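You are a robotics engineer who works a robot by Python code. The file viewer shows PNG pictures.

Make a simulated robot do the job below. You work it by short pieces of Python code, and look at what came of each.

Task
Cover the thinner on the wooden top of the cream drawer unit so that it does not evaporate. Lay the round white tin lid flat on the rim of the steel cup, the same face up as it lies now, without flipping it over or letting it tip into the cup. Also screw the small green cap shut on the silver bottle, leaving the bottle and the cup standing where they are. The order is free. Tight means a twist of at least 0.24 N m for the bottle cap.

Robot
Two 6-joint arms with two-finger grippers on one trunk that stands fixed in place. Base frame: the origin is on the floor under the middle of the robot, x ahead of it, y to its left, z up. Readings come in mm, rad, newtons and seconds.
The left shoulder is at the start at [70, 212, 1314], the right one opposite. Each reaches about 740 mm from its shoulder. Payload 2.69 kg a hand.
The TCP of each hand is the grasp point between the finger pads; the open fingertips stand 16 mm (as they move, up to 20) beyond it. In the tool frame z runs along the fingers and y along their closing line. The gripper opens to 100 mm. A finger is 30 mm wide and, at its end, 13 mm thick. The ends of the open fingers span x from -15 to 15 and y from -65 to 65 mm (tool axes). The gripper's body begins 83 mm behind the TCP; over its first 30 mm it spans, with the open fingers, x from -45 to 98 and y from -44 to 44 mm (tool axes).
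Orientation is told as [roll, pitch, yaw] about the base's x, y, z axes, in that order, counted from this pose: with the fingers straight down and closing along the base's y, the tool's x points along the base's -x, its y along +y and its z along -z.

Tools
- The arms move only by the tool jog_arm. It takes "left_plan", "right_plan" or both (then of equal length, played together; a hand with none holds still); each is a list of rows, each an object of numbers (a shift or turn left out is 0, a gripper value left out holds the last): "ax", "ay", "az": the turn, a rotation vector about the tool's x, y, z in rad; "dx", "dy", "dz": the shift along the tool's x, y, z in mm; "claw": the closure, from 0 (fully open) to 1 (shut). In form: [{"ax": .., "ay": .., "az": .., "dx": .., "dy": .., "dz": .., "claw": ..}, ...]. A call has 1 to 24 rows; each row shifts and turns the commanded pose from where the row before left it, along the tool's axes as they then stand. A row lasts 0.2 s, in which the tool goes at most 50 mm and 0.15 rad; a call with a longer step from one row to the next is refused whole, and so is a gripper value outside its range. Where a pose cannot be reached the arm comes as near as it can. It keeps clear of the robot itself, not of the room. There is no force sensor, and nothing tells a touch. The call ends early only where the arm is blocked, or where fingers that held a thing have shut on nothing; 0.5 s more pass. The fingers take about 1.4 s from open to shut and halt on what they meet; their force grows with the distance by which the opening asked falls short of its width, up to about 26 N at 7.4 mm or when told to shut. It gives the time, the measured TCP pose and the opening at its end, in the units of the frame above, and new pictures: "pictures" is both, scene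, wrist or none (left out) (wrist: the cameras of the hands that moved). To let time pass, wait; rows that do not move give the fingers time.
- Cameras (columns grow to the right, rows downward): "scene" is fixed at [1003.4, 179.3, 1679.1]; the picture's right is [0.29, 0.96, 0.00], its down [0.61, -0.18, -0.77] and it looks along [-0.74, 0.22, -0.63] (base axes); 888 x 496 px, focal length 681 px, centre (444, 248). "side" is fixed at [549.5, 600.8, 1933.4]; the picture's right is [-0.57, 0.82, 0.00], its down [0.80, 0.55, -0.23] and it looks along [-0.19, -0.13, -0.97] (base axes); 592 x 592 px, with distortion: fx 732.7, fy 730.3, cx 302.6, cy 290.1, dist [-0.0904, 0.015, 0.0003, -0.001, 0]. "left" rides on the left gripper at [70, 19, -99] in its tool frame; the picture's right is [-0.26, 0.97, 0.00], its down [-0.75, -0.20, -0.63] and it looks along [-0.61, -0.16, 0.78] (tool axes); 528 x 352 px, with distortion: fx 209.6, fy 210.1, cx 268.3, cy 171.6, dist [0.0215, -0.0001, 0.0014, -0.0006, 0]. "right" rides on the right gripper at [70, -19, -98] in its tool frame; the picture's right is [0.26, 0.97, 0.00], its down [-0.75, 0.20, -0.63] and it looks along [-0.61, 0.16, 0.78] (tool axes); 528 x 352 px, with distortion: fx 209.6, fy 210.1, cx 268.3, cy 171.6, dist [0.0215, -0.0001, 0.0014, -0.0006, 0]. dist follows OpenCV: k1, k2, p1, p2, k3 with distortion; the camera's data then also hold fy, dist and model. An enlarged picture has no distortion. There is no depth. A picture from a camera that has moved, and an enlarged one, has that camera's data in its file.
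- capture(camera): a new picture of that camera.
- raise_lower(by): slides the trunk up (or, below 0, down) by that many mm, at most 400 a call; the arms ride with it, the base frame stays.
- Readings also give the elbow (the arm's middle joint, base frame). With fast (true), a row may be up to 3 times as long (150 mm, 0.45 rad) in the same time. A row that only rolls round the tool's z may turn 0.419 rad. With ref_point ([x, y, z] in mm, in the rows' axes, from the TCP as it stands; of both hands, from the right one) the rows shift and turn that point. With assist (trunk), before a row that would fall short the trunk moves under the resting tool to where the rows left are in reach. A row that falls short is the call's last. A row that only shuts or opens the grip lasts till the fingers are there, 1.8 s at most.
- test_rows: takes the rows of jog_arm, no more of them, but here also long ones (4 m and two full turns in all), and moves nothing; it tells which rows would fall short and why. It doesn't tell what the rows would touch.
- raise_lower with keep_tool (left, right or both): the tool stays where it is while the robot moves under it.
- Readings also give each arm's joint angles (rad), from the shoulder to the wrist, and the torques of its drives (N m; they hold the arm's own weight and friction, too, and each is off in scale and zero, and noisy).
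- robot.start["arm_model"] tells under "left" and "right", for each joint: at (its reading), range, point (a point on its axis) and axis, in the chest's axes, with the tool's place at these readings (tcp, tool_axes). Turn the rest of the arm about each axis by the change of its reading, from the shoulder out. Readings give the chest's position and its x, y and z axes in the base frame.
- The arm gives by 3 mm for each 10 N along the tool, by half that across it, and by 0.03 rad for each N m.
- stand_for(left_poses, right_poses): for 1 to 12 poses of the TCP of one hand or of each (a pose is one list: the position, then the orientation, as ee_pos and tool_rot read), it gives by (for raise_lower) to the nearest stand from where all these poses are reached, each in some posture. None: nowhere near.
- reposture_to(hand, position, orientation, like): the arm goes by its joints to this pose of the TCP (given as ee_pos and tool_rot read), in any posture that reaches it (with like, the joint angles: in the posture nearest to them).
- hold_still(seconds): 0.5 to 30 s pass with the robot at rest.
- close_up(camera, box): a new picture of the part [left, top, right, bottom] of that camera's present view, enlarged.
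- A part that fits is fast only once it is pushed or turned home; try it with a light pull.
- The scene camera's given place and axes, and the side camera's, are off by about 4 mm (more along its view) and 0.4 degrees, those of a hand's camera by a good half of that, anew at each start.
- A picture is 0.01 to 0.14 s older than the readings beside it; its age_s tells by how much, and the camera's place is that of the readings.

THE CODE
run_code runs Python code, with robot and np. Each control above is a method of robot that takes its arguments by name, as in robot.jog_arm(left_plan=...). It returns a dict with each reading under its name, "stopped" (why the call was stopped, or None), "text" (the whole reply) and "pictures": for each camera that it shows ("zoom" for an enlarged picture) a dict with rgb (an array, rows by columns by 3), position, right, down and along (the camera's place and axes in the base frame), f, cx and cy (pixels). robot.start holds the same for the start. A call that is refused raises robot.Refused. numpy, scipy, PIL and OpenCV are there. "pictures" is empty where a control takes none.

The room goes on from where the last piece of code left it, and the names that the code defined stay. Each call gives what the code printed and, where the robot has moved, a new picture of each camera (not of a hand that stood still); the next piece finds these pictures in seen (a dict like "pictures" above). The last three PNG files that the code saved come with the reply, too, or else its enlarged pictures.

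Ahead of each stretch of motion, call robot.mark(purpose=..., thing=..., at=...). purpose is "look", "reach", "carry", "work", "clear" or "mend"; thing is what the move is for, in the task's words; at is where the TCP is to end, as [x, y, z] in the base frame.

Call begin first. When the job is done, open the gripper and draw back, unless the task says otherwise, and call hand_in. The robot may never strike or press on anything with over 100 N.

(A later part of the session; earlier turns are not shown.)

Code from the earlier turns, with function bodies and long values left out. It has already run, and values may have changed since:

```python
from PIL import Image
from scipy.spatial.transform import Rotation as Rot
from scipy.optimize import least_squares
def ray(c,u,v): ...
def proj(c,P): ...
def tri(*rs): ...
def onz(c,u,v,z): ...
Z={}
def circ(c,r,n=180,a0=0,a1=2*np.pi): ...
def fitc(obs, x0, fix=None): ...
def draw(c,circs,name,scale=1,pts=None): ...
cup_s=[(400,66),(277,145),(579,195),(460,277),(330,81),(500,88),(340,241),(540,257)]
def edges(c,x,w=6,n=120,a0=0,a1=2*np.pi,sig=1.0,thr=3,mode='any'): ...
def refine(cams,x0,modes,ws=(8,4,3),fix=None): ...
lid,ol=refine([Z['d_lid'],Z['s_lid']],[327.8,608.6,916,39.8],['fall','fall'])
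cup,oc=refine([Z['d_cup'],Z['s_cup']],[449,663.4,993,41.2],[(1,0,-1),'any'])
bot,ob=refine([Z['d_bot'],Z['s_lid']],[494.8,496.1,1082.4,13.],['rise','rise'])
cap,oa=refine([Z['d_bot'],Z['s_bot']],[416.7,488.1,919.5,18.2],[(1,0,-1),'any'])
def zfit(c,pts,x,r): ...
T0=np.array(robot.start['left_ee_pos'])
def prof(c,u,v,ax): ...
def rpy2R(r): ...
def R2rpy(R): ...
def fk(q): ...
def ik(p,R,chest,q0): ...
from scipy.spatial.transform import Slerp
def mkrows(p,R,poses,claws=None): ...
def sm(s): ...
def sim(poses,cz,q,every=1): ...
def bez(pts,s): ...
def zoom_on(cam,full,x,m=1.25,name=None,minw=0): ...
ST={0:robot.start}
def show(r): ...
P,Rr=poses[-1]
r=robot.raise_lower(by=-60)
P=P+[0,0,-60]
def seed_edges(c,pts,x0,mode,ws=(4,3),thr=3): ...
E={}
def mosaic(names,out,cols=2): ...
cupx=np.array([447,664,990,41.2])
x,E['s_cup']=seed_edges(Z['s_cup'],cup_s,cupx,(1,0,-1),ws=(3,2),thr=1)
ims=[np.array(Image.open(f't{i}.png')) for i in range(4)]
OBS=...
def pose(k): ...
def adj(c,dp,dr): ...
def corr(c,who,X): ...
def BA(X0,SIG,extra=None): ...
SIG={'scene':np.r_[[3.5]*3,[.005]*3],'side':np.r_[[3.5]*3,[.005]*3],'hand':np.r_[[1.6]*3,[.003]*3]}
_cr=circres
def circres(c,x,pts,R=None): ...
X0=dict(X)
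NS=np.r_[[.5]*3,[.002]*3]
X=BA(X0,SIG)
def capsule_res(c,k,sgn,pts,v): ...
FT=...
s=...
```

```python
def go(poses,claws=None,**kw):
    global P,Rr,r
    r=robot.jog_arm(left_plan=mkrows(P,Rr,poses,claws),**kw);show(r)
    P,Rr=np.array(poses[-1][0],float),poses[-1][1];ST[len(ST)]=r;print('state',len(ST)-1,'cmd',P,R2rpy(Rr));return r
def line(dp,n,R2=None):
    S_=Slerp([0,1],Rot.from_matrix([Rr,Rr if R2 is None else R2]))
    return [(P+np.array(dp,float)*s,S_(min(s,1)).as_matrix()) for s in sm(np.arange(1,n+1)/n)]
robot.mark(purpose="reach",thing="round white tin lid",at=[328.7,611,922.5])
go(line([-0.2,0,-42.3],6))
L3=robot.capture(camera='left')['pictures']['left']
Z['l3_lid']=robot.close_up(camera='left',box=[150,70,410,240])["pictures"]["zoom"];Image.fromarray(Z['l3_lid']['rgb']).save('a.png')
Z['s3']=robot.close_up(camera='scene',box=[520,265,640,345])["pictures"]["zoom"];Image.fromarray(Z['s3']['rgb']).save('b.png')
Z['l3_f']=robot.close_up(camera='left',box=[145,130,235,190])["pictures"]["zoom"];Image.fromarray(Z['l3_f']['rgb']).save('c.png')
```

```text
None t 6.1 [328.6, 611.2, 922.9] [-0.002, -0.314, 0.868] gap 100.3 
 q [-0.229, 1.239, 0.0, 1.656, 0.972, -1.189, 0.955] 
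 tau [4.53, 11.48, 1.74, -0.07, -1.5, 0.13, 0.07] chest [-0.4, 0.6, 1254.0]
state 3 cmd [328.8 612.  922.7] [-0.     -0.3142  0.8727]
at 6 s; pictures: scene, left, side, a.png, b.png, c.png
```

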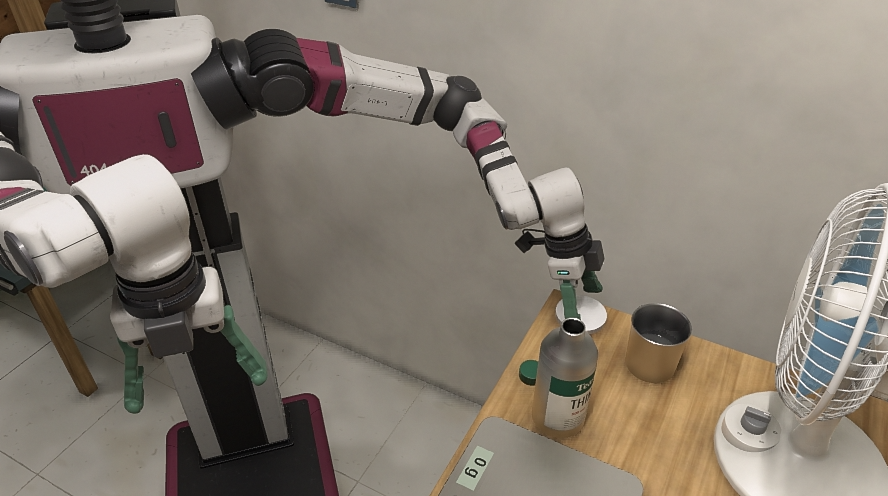

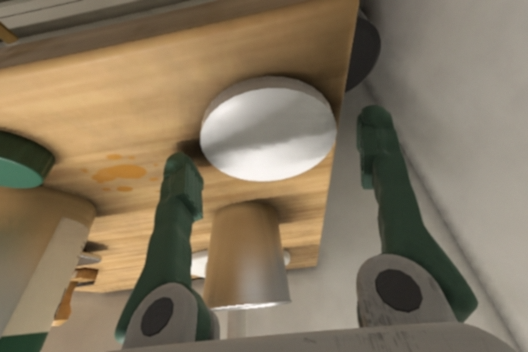

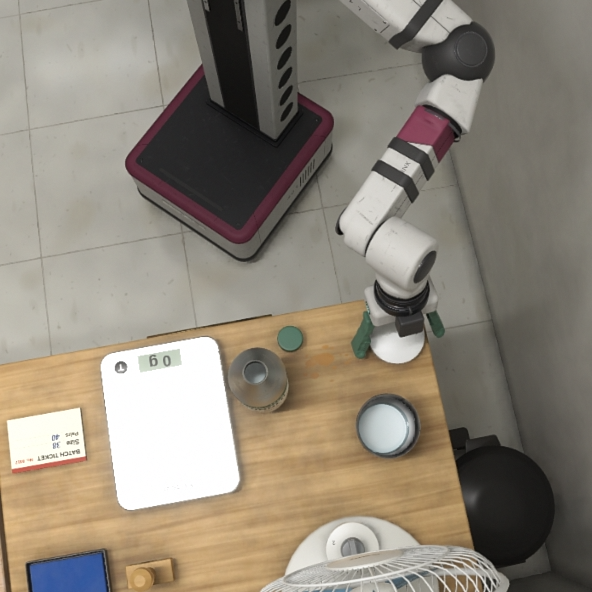

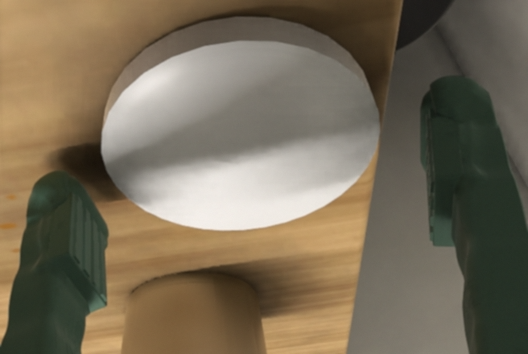

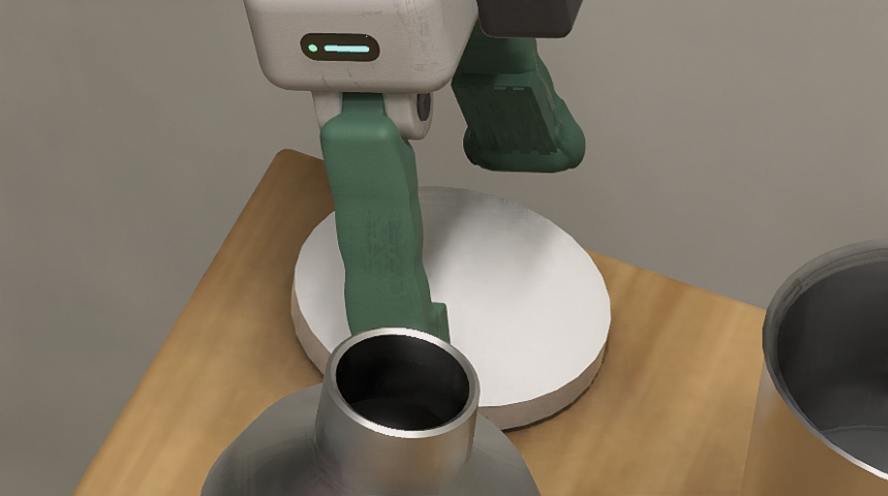

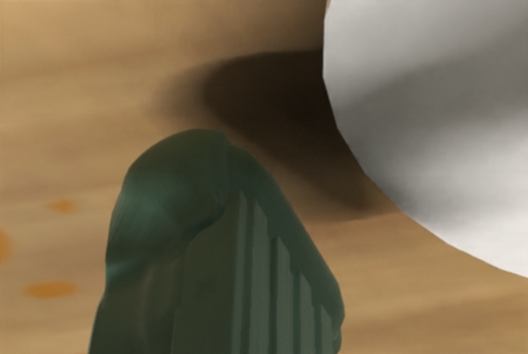

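```python
x,E['l3_lid']=seed_edges(corr(Z['l3_lid'],3,X),[(102,145),(380,122),(255,41),(232,230)],X['lid'],(0,0,-1))
OBS.append(('lid',3,Z['l3_lid'],E['l3_lid']))
go([(P,Rr)],[0.31])
Z['l4_lid']=robot.close_up(camera='left',box=[150,70,410,240])["pictures"]["zoom"];Image.fromarray(Z['l4_lid']['rgb']).save('a.png')
Z['s4']=robot.close_up(camera='scene',box=[520,265,640,345])["pictures"]["zoom"];Image.fromarray(Z['s4']['rgb']).save('b.png')
Z['l4_f']=robot.close_up(camera='left',box=[155,120,245,180])["pictures"]["zoom"]
Z['l4_g']=robot.close_up(camera='left',box=[295,90,385,150])["pictures"]["zoom"];mosaic(['l4_f','l4_g'],'c.png')
```

```text
[327.5538 608.4244 911.3895  39.9157] 0.14 116 0.26325092022681323
None t 7.3 [328.7, 611.1, 922.7] [-0.002, -0.314, 0.868] gap 79.1 
 q [-0.227, 1.237, 0.0, 1.655, 0.97, -1.189, 0.955] 
 tau [4.73, 12.01, 1.86, -0.08, -1.39, 0.25, 0.0] chest [-0.5, 0.5, 1254.0]
state 4 cmd [328.8 612.  922.7] [-0.     -0.3142  0.8727]
528 354
at 7 s; pictures: scene, left, side, a.png, b.png, c.png
```

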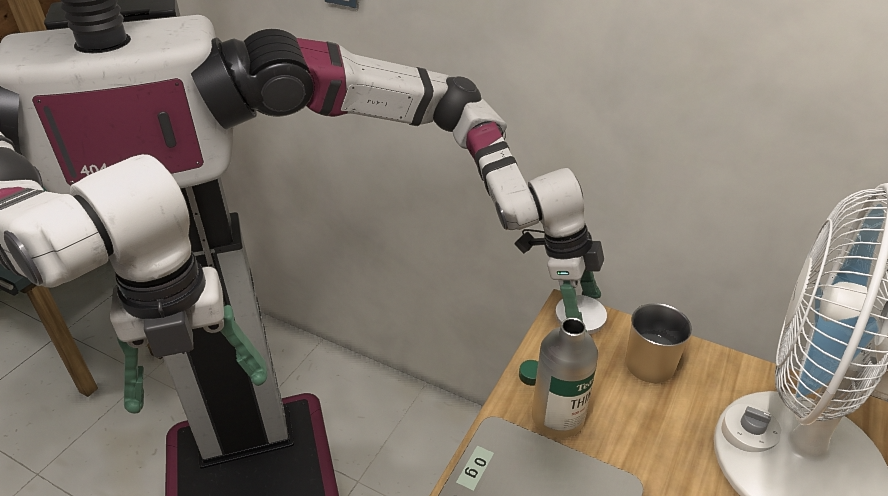

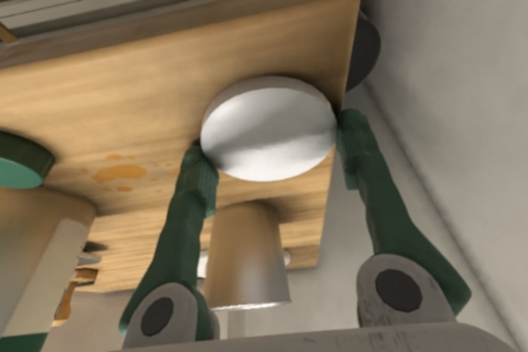

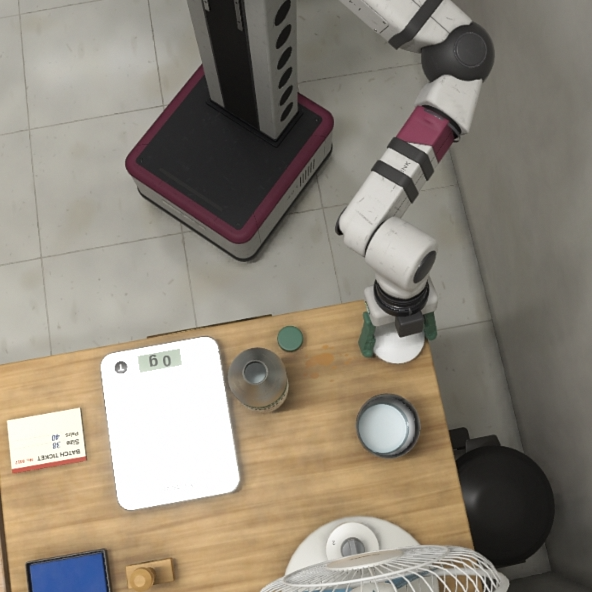

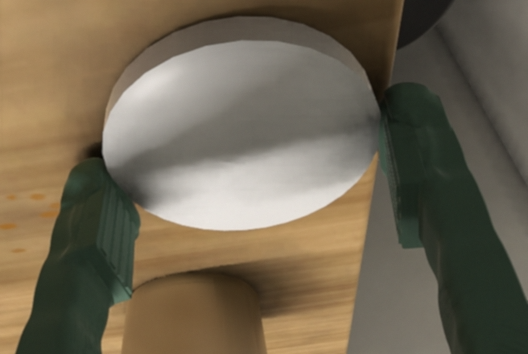

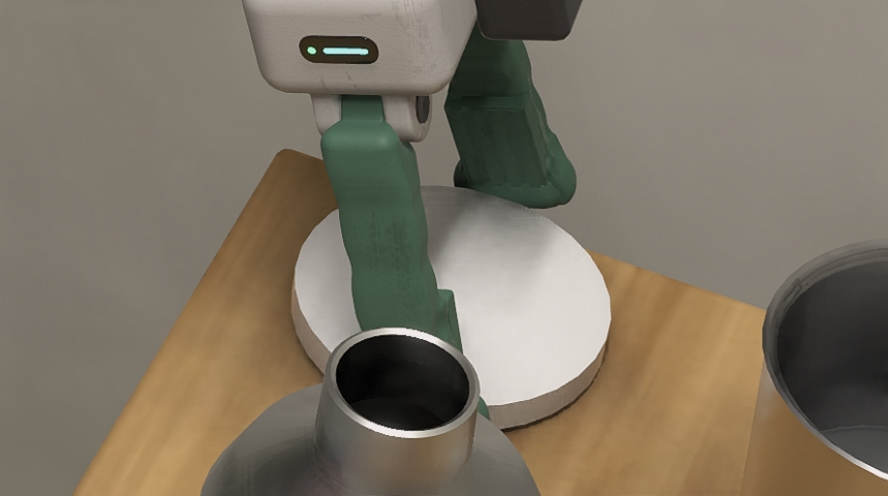

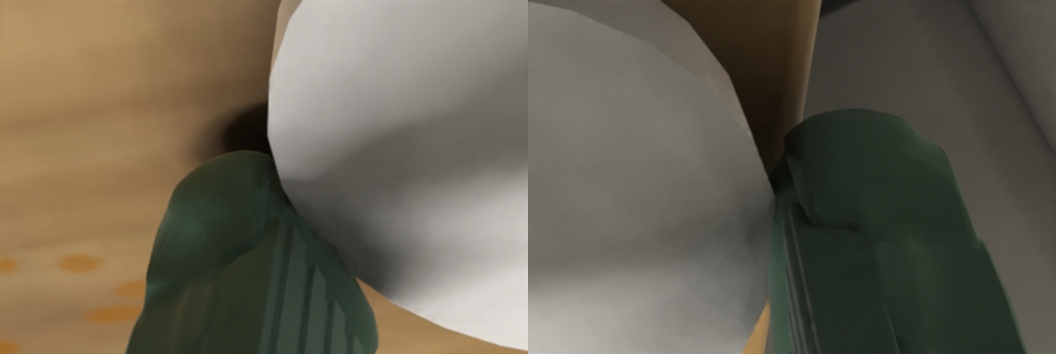

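```python
robot.mark(purpose="carry",thing="round white tin lid",at=[449.5,665.5,1009])
n=9
poses=[(bez([P,P+[0,0,60],P+[25,11,102]],s),Rr) for s in sm(np.arange(1,n+1)/n)]
print(robot.test_rows(left_plan=mkrows(P,Rr,poses+[(P+[121,55,100],Rr),(P+[121,55,85],Rr)]))['text'])
go(poses)
Z['l5_lid']=robot.close_up(camera='left',box=[150,70,410,240])["pictures"]["zoom"];Image.fromarray(Z['l5_lid']['rgb']).save('a.png')
Z['s5']=robot.close_up(camera='scene',box=[550,235,710,355])["pictures"]["zoom"];Image.fromarray(Z['s5']['rgb']).save('b.png')
Z['d5']=robot.close_up(camera='side',box=[325,315,475,465])["pictures"]["zoom"];Image.fromarray(Z['d5']['rgb']).save('c.png')
```

```text
every row is in reach
None t 9.4 [354.3, 621.0, 1026.2] [-0.002, -0.314, 0.868] gap 79.1 
 q [-0.202, 1.578, 0.0, 1.674, 1.3, -1.192, 0.988] 
 tau [4.81, 12.84, 2.17, -1.51, -1.39, 0.25, 0.07] chest [-0.5, 0.6, 1254.0]
state 5 cmd [ 353.8  623.  1024.7] [-0.     -0.3142  0.8727]
at 9 s; pictures: scene, left, side, a.png, b.png, c.png
```

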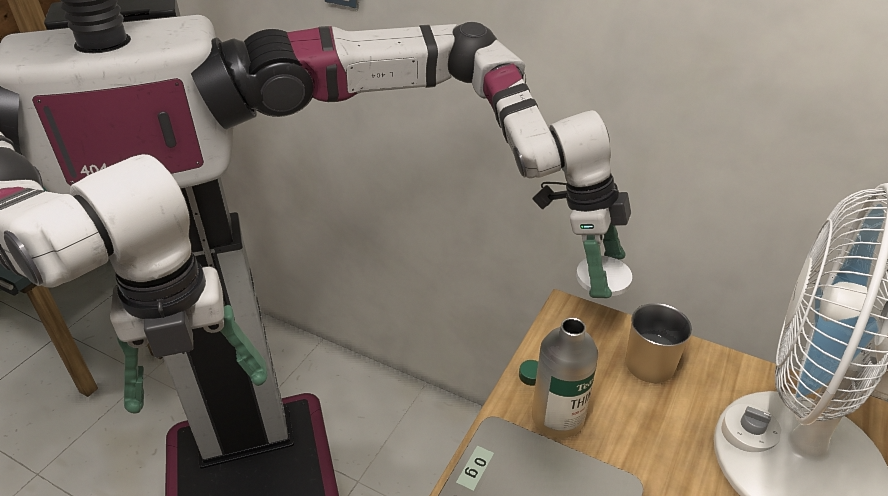

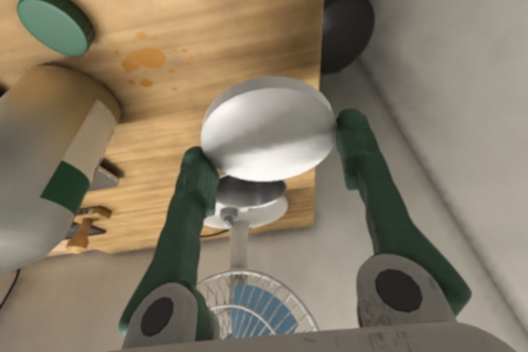

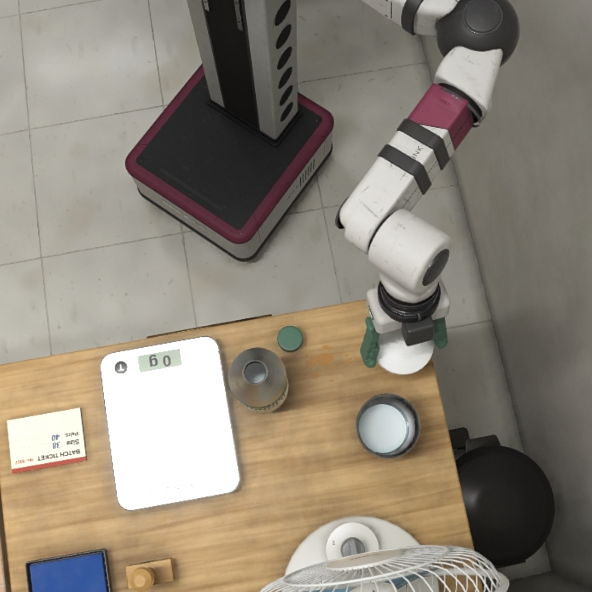

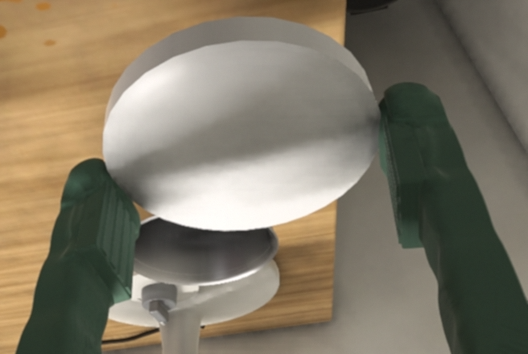

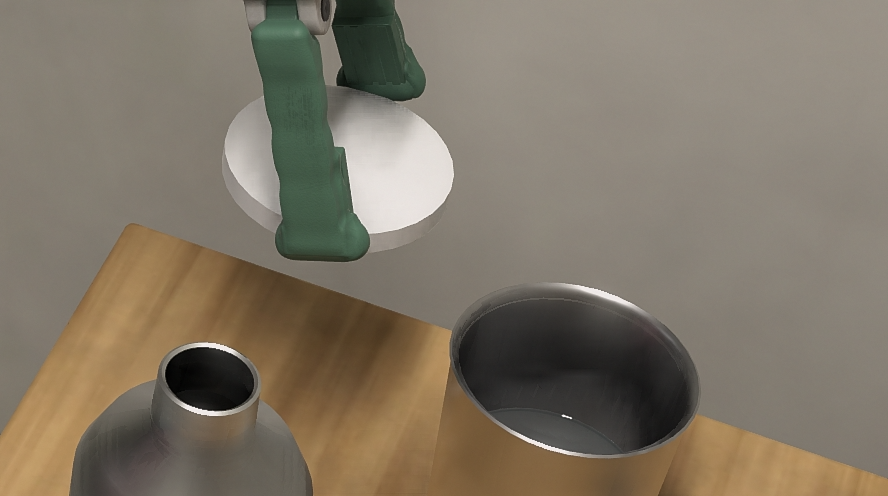

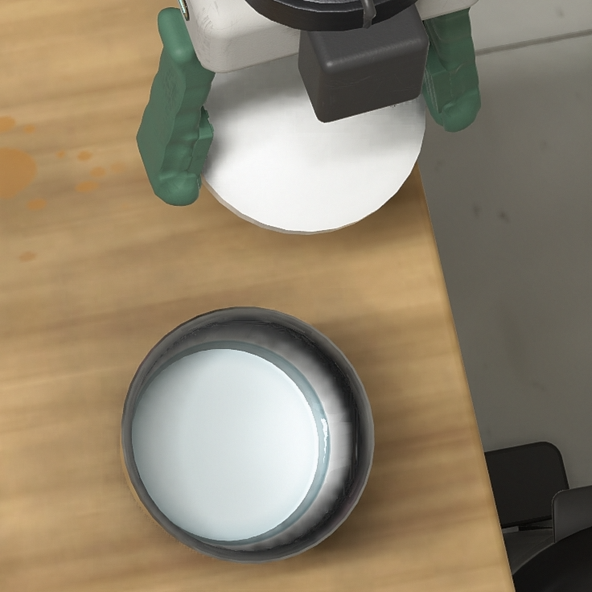

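```python
def robust_edges(c,x,mode,ws=(7,3,2),thr=3):
    x=np.array(x[:4],float)
    for w in ws:
        e=edges(c,x,w,mode=mode,thr=thr,n=180)
        s=least_squares(lambda v:circres(c,np.r_[v,x[2:]],e),x[:2],loss='cauchy',f_scale=0.7);x[:2]=s.x
    e=e[np.abs(s.fun)<1.0];print('  cam',x,len(e));return e
def meas(cams,x0,modes,name=None):
    obs=[(c,robust_edges(c,x0,m)) for c,m in zip(cams,modes)]
    s=least_squares(lambda v:np.concatenate([circres(c,np.r_[v,x0[3]],e) for c,e in obs]),np.array(x0[:3],float))
    print('  joint',s.x,np.std(s.fun));return s.x,obs
off=np.array([-0.4,-2.5,-11.0])
pl,o5=meas([corr(Z['s5'],'scene',X),corr(Z['d5'],'side',X)],np.r_[pose(5)[0]+off,X['lid'][3]],['fall','fall'])
off=pl-pose(5)[0];print('off',off)
tgt=X['cup'][:3]+[0,0,10+5]-off
d=tgt-pose(5)[0];print(tgt,d)
assert np.linalg.norm(off-[-0.4,-2.5,-11])<2.5
n=9
go([(bez([P,P+[d[0]*.9,d[1]*.9,6],P+d],s),Rr) for s in sm(np.arange(1,n+1)/n)])
def shots(k):
    Z[f'l{k}']=robot.close_up(camera='left',box=[170,60,370,195])["pictures"]["zoom"];Image.fromarray(Z[f'l{k}']['rgb']).save('a.png')
    Z[f's{k}']=robot.close_up(camera='scene',box=[600,275,725,358])["pictures"]["zoom"];Image.fromarray(Z[f's{k}']['rgb']).save('b.png')
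    Z[f'd{k}']=robot.close_up(camera='side',box=[339,376,439,476])["pictures"]["zoom"];Image.fromarray(Z[f'd{k}']['rgb']).save('c.png')
shots(6)
pl,o6=meas([corr(Z['s6'],'scene',X),corr(Z['d6'],'side',X)],np.r_[pose(6)[0]+off,X['lid'][3]],['fall','fall'])
print('lid-cup',pl-X['cup'][:3],'by reading',pose(6)[0]+off-X['cup'][:3])
```

```text
cam [ 355.3802  618.5935 1015.2      39.9157] 143
  cam [ 354.3063  619.2931 1015.2      39.9157] 87
  joint [ 354.1114  619.4096 1013.9212] 0.33463729770861267
off [ -0.1886  -1.5904 -12.2788]
[ 449.4106  664.6427 1015.1651] [ 95.1106  43.6427 -11.0349]
None t 11.7 [450.4, 666.1, 1012.9] [-0.004, -0.317, 0.873] gap 79.1 
 q [0.681, 1.054, 0.0, 0.789, 0.709, -1.468, 0.396] 
 tau [10.14, 12.21, 1.93, 2.52, -1.31, 0.22, 0.14] chest [-0.4, 0.6, 1254.0]
state 6 cmd [ 448.9106  666.6427 1013.6651] [-0.     -0.3142  0.8727]
  cam [ 448.3121  664.754  1000.6212   39.9157] 140
  cam [ 449.4675  663.6483 1000.6212   39.9157] 75
  joint [ 449.6123  663.5318 1002.2731] 0.38946929472027286
lid-cup [ 0.3904  0.4796 14.3869] by reading [ 0.9894  1.4573 12.7349]
at 12 s; pictures: scene, left, side, a.png, b.png, c.png
```

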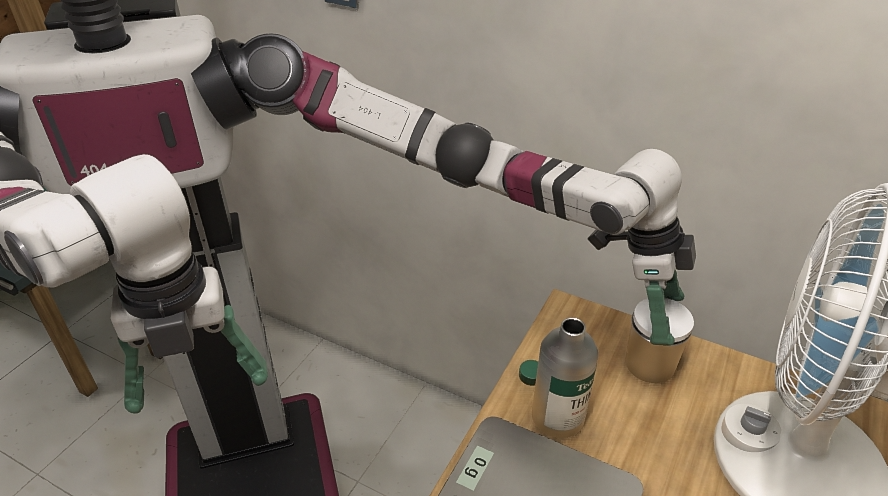

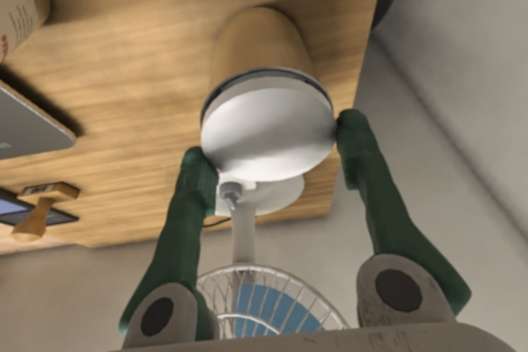

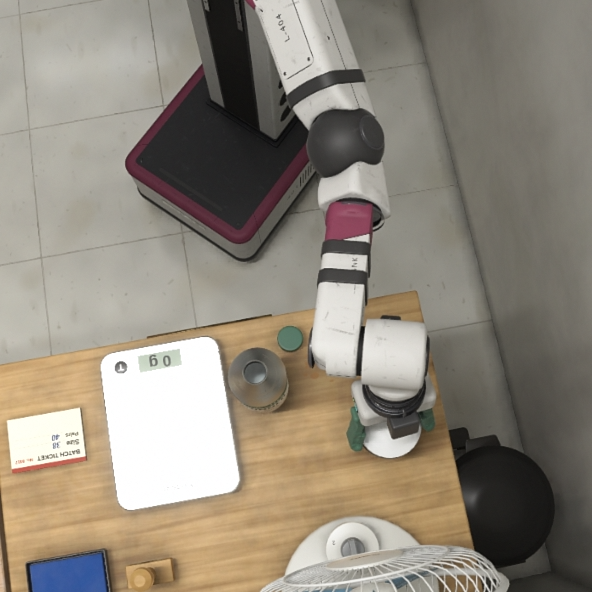

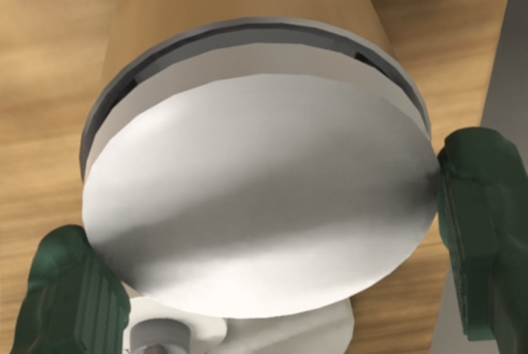

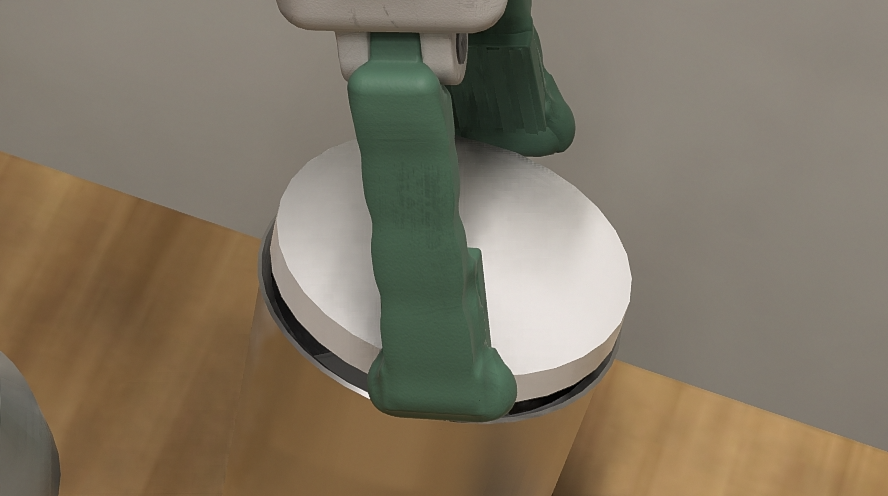

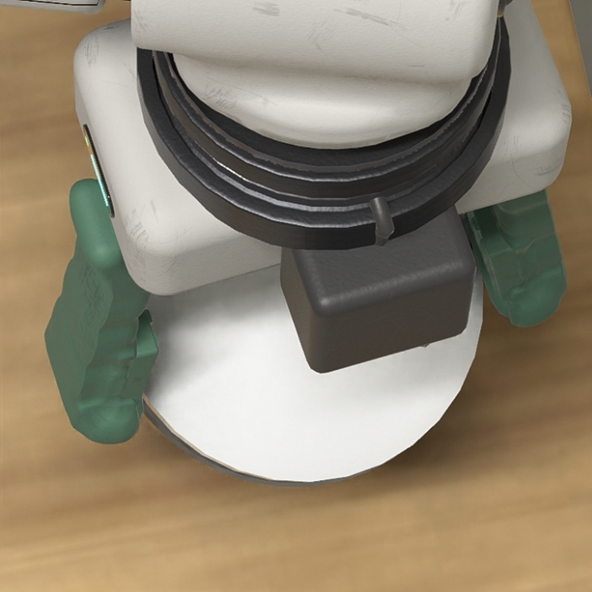

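```python
cs=[(corr(Z['s_cup'],'scene',X),E['s_cup']),(corr(Z['d_cup'],'side',X),E['d_cup'])]
cupF=least_squares(lambda v:np.concatenate([circres(c,np.r_[v,X['cup'][3:]],e) for c,e in cs]),X['cup'][:3]).x
print(cupF,pl-cupF)
d=cupF+[0,0,9.9]-pl;print(d)
assert np.linalg.norm(d[:2])<1.5 and -5.5<d[2]<-3
go(line(d,4));shots(7)
pl,o7=meas([corr(Z['s7'],'scene',X),corr(Z['d7'],'side',X)],np.r_[pl+d,X['lid'][3]],['fall','fall'])
print('lid-cup',pl-cupF)
```

```text
[449.2561 663.0128 987.9772] [ 0.3562  0.519  14.2959]
[-0.3562 -0.519  -4.3959]
None t 12.7 [448.9, 665.1, 1010.7] [-0.002, -0.317, 0.873] gap 79.1 
 q [0.686, 1.047, 0.0, 0.768, 0.7, -1.454, 0.386] 
 tau [9.76, 10.1, 1.93, 1.71, -1.01, 0.25, 0.09] chest [-1.1, 0.2, 1254.0]
state 7 cmd [ 448.5543  666.1237 1009.2691] [-0.     -0.3142  0.8727]
  cam [447.7468 665.4675 997.8772  39.9157] 139
  cam [448.7335 664.4874 997.8772  39.9157] 85
  joint [448.8937 664.3782 999.3445] 0.37278804751195455
lid-cup [-0.3624  1.3653 11.3673]
at 13 s; pictures: scene, left, side, a.png, b.png, c.png
```

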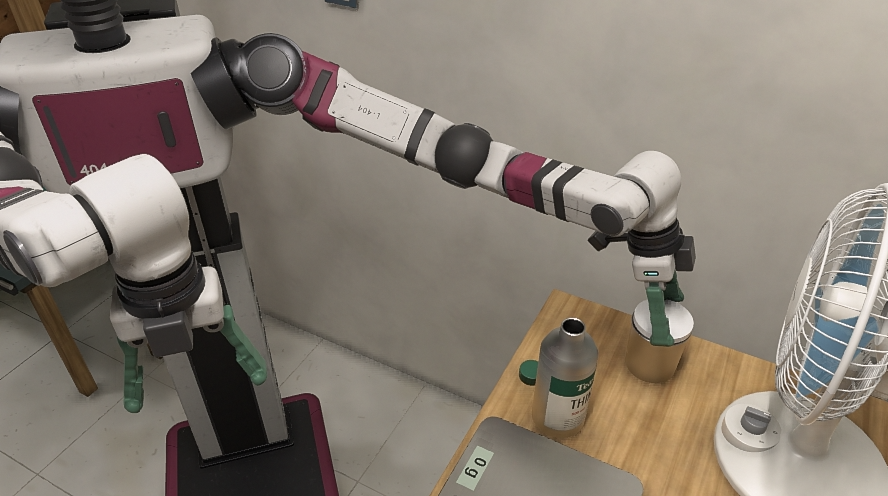

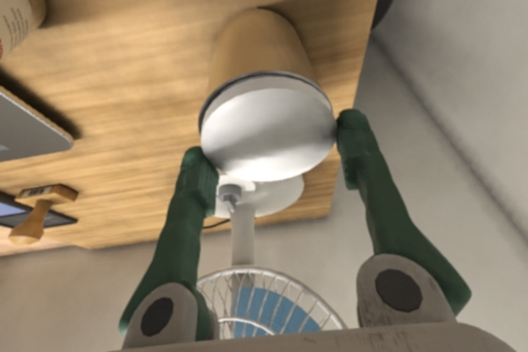

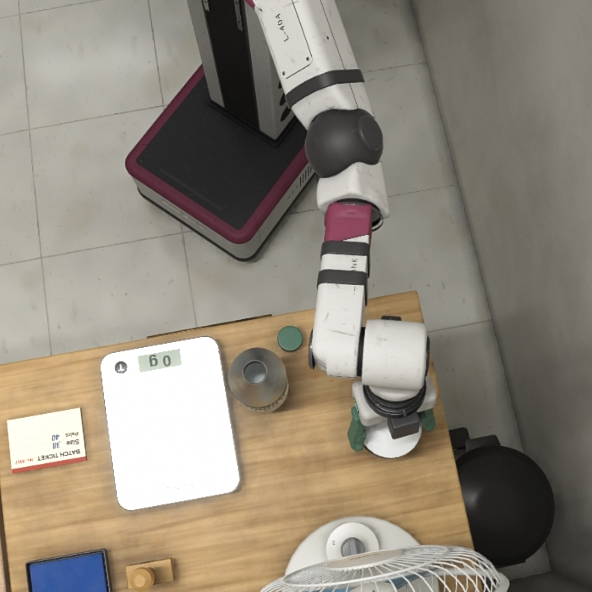

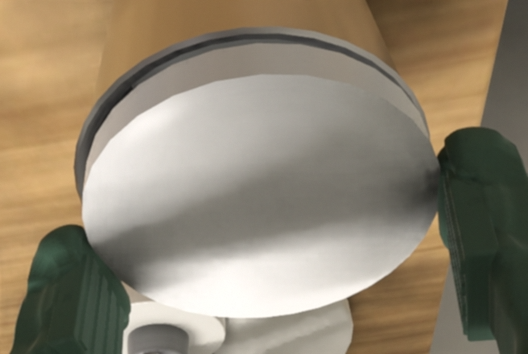

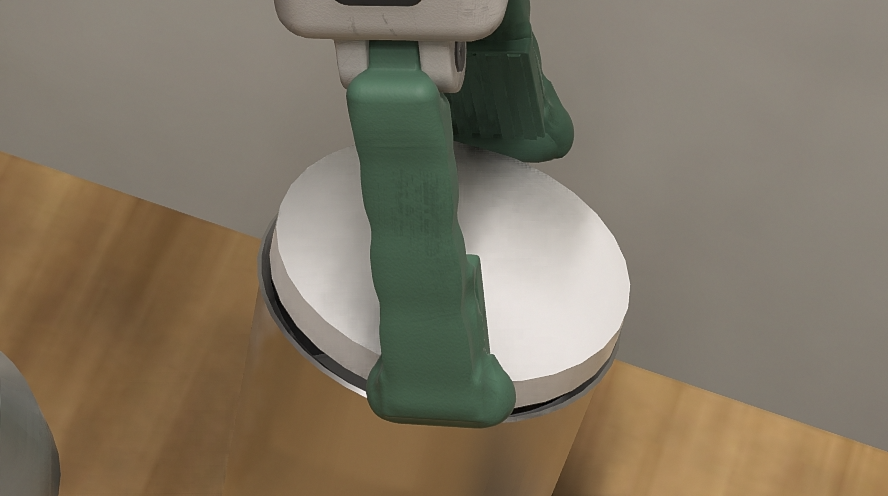

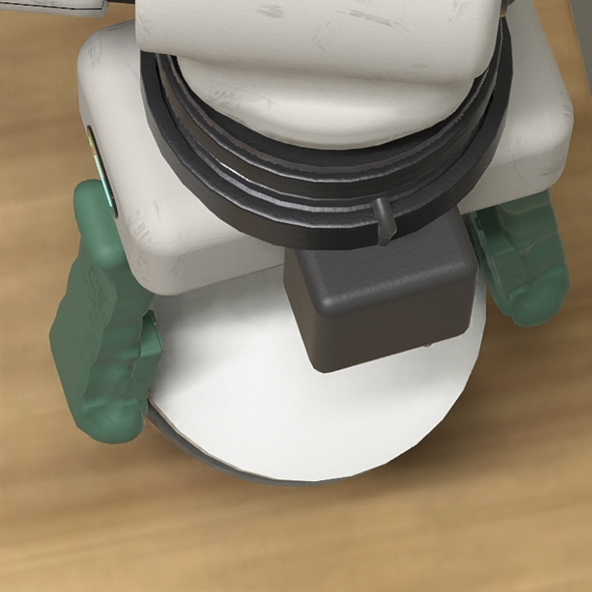

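```python
d=np.array([0.5,-1.3,-1.7])
go(line(d,2));shots(8)
pl,o8=meas([corr(Z['s8'],'scene',X),corr(Z['d8'],'side',X)],np.r_[pl+d*.7,X['lid'][3]],['fall','fall'])
print('lid-cup',pl-cupF)
```

```text
None t 13.4 [448.7, 664.3, 1010.2] [0.0, -0.318, 0.872] gap 79.1 
 q [0.675, 1.047, 0.0, 0.789, 0.703, -1.459, 0.398] 
 tau [9.29, 9.83, 2.01, 1.16, -0.25, 0.17, 0.04] chest [-0.0, -0.5, 1252.3]
state 8 cmd [ 449.0543  664.8237 1007.5691] [ 0.     -0.3142  0.8727]
  cam [448.4123 663.7056 998.1545  39.9157] 139
  cam [449.1759 662.911  998.1545  39.9157] 80
  joint [449.3167 662.8365 999.3161] 0.359581291803188
lid-cup [ 0.0606 -0.1763 11.3389]
at 13 s; pictures: scene, side, a.png, b.png, c.png
```

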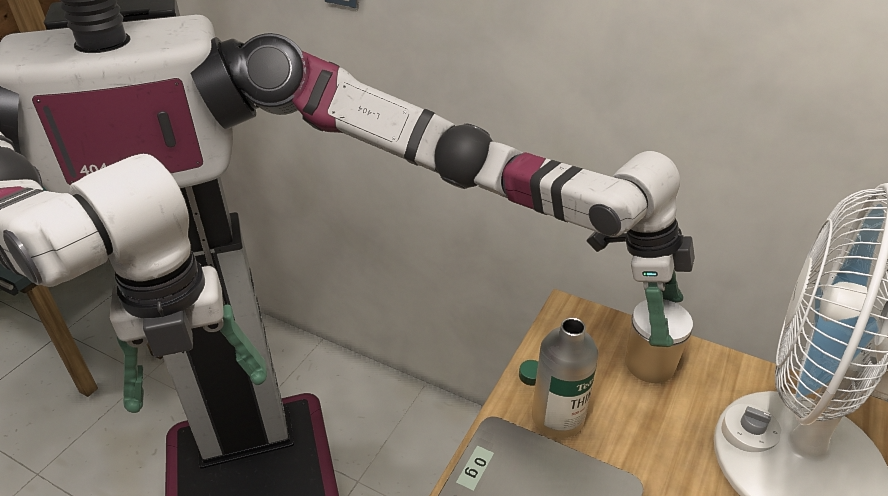

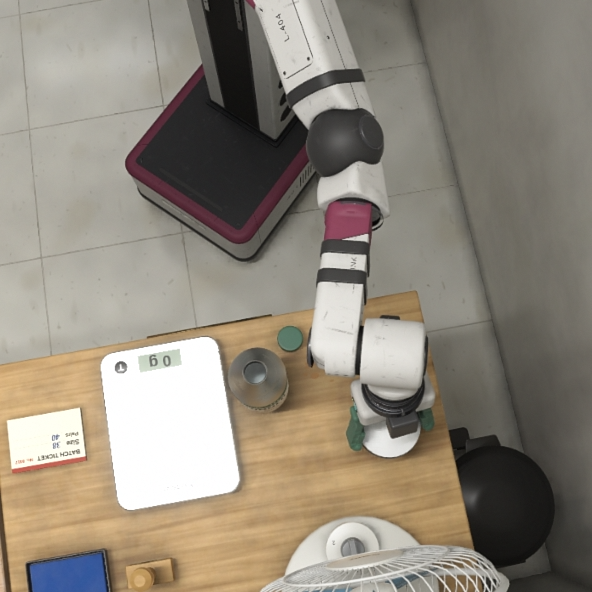

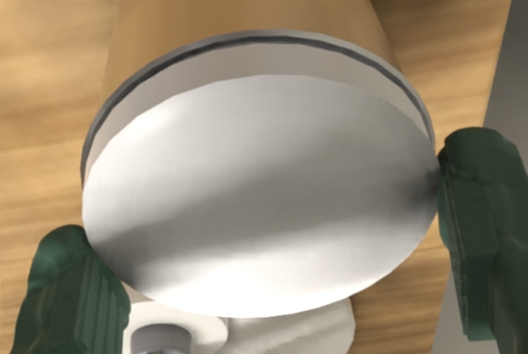

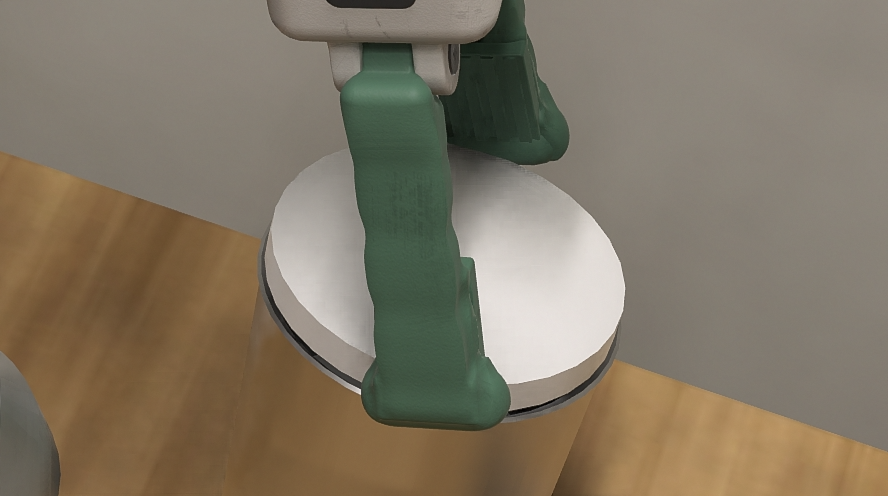

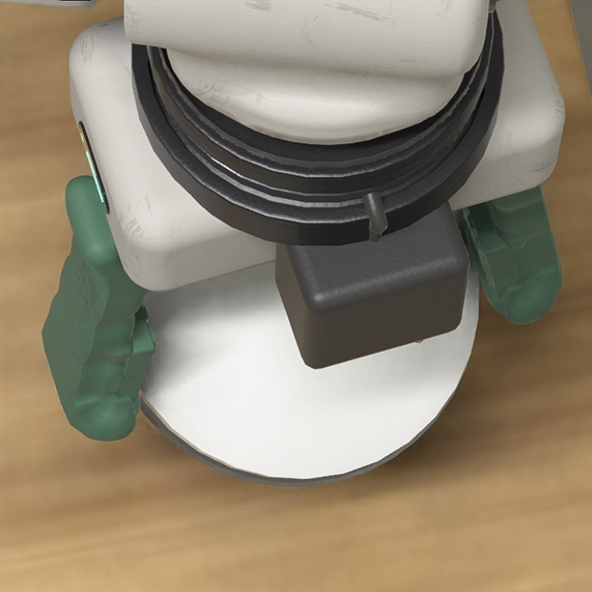

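```python
robot.mark(purpose="clear",thing="round white tin lid",at=[449,665,1125])
go([(P+[0,0,0.6],Rr),(P+[0,0,1.2],Rr),(P+[0,0,1.6],Rr),(P+[0,0,2.0],Rr)],[0.22,0.16,0.1,0.04]);shots(9)
pl,o9=meas([corr(Z['s9'],'scene',X),corr(Z['d9'],'side',X)],np.r_[pl,X['lid'][3]],['fall','fall'])
print('lid-cup',pl-cupF)
qn=np.array(r['left_joint angles'])
for cz in [1345,1360,1370,1380]:
    print(cz)
    for p in [[495,494,1080,0,0,2.7],[495,494,1108,0,0,2.7],[450,490,1110,0,0,2.4],[405,486,1100,0,0,1.66],[405,486,922,0,0,1.66]]:
        print('  ',p[:3],*ik(np.array(p[:3],float),rpy2R(p[3:]),np.array([0,0,cz]),qn))
```

```text
None t 14.6 [448.1, 663.8, 1009.1] [-0.005, -0.317, 0.87] gap 95.9 
 q [0.668, 1.049, 0.0, 0.794, 0.712, -1.457, 0.398] 
 tau [9.54, 12.15, 2.19, 1.84, -1.17, 0.26, -0.01] chest [0.0, 0.4, 1253.1]
state 9 cmd [ 449.0543  664.8237 1009.5691] [ 0.     -0.3142  0.8727]
  cam [449.4576 662.4499 999.3161  39.9157] 133
  cam [449.3404 662.3694 999.3161  39.9157] 87
  joint [449.3956 662.4221 999.2951] 0.44155607611528463
lid-cup [ 0.1395 -0.5907 11.3179]
1345
   [495, 494, 1080] [ 0.7614  0.7758  0.      1.0311  0.6581 -1.8958  2.5437] 0.0
   [495, 494, 1108] [ 0.7918  0.8072  0.      1.0728  0.6861 -1.9668  2.5658] 0.0
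   [450, 490, 1110] [ 0.5413  0.9464  0.      1.4674  0.9526 -2.0071  2.4815] 4.45
   [405, 486, 1100] [ 0.3321  1.0747  0.      1.712   1.1373 -1.9501  1.8965] 0.0
   [405, 486, 922] [ 0.2914  0.6802  0.      1.2587  0.6618 -1.605   1.551 ] 0.0
1360
   [495, 494, 1080] [ 0.7498  0.7581  0.      1.0005  0.6415 -1.8548  2.5291] 0.0
   [495, 494, 1108] [ 0.7742  0.7907  0.      1.0528  0.6717 -1.9296  2.5548] 0.0
   [450, 490, 1110] [ 0.5432  0.9069  0.      1.4333  0.8973 -2.0046  2.4532] 0.0
   [405, 486, 1100] [ 0.3173  1.0384  0.      1.695   1.0912 -1.9331  1.8723] 0.0
   [405, 486, 922] [ 0.3036  0.6544  0.      1.1903  0.6358 -1.5567  1.5202] 0.0
1370
   [495, 494, 1080] [ 0.744   0.7461  0.      0.9765  0.63   -1.8261  2.5184] 0.0
   [495, 494, 1108] [ 0.7642  0.7793  0.      1.0365  0.6613 -1.9037  2.5464] 0.0
   [450, 490, 1110] [ 0.532   0.8906  0.      1.4201  0.8767 -1.9837  2.4401] 0.0
   [405, 486, 1100] [ 0.3087  1.0139  0.      1.6816  1.0602 -1.9212  1.855 ] 0.0
   [405, 486, 922] [ 0.3138  0.638   0.      1.1404  0.62   -1.5222  1.4992] 0.0
1380
   [495, 494, 1080] [ 0.7398  0.7339  0.      0.9494  0.6183 -1.7961  2.5069] 0.0
   [495, 494, 1108] [ 0.7556  0.7676  0.      1.0176  0.6505 -1.8769  2.5371] 0.0
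   [450, 490, 1110] [ 0.5219  0.874   0.      1.4051  0.8559 -1.9624  2.4264] 0.0
   [405, 486, 1100] [ 0.3011  0.9894  0.      1.6665  1.0292 -1.9086  1.8371] 0.0
   [405, 486, 922] [ 0.326   0.6222  0.      1.0865  0.6055 -1.4856  1.4777] 0.0
at 15 s; pictures: scene, left, side, a.png, b.png, c.png
```

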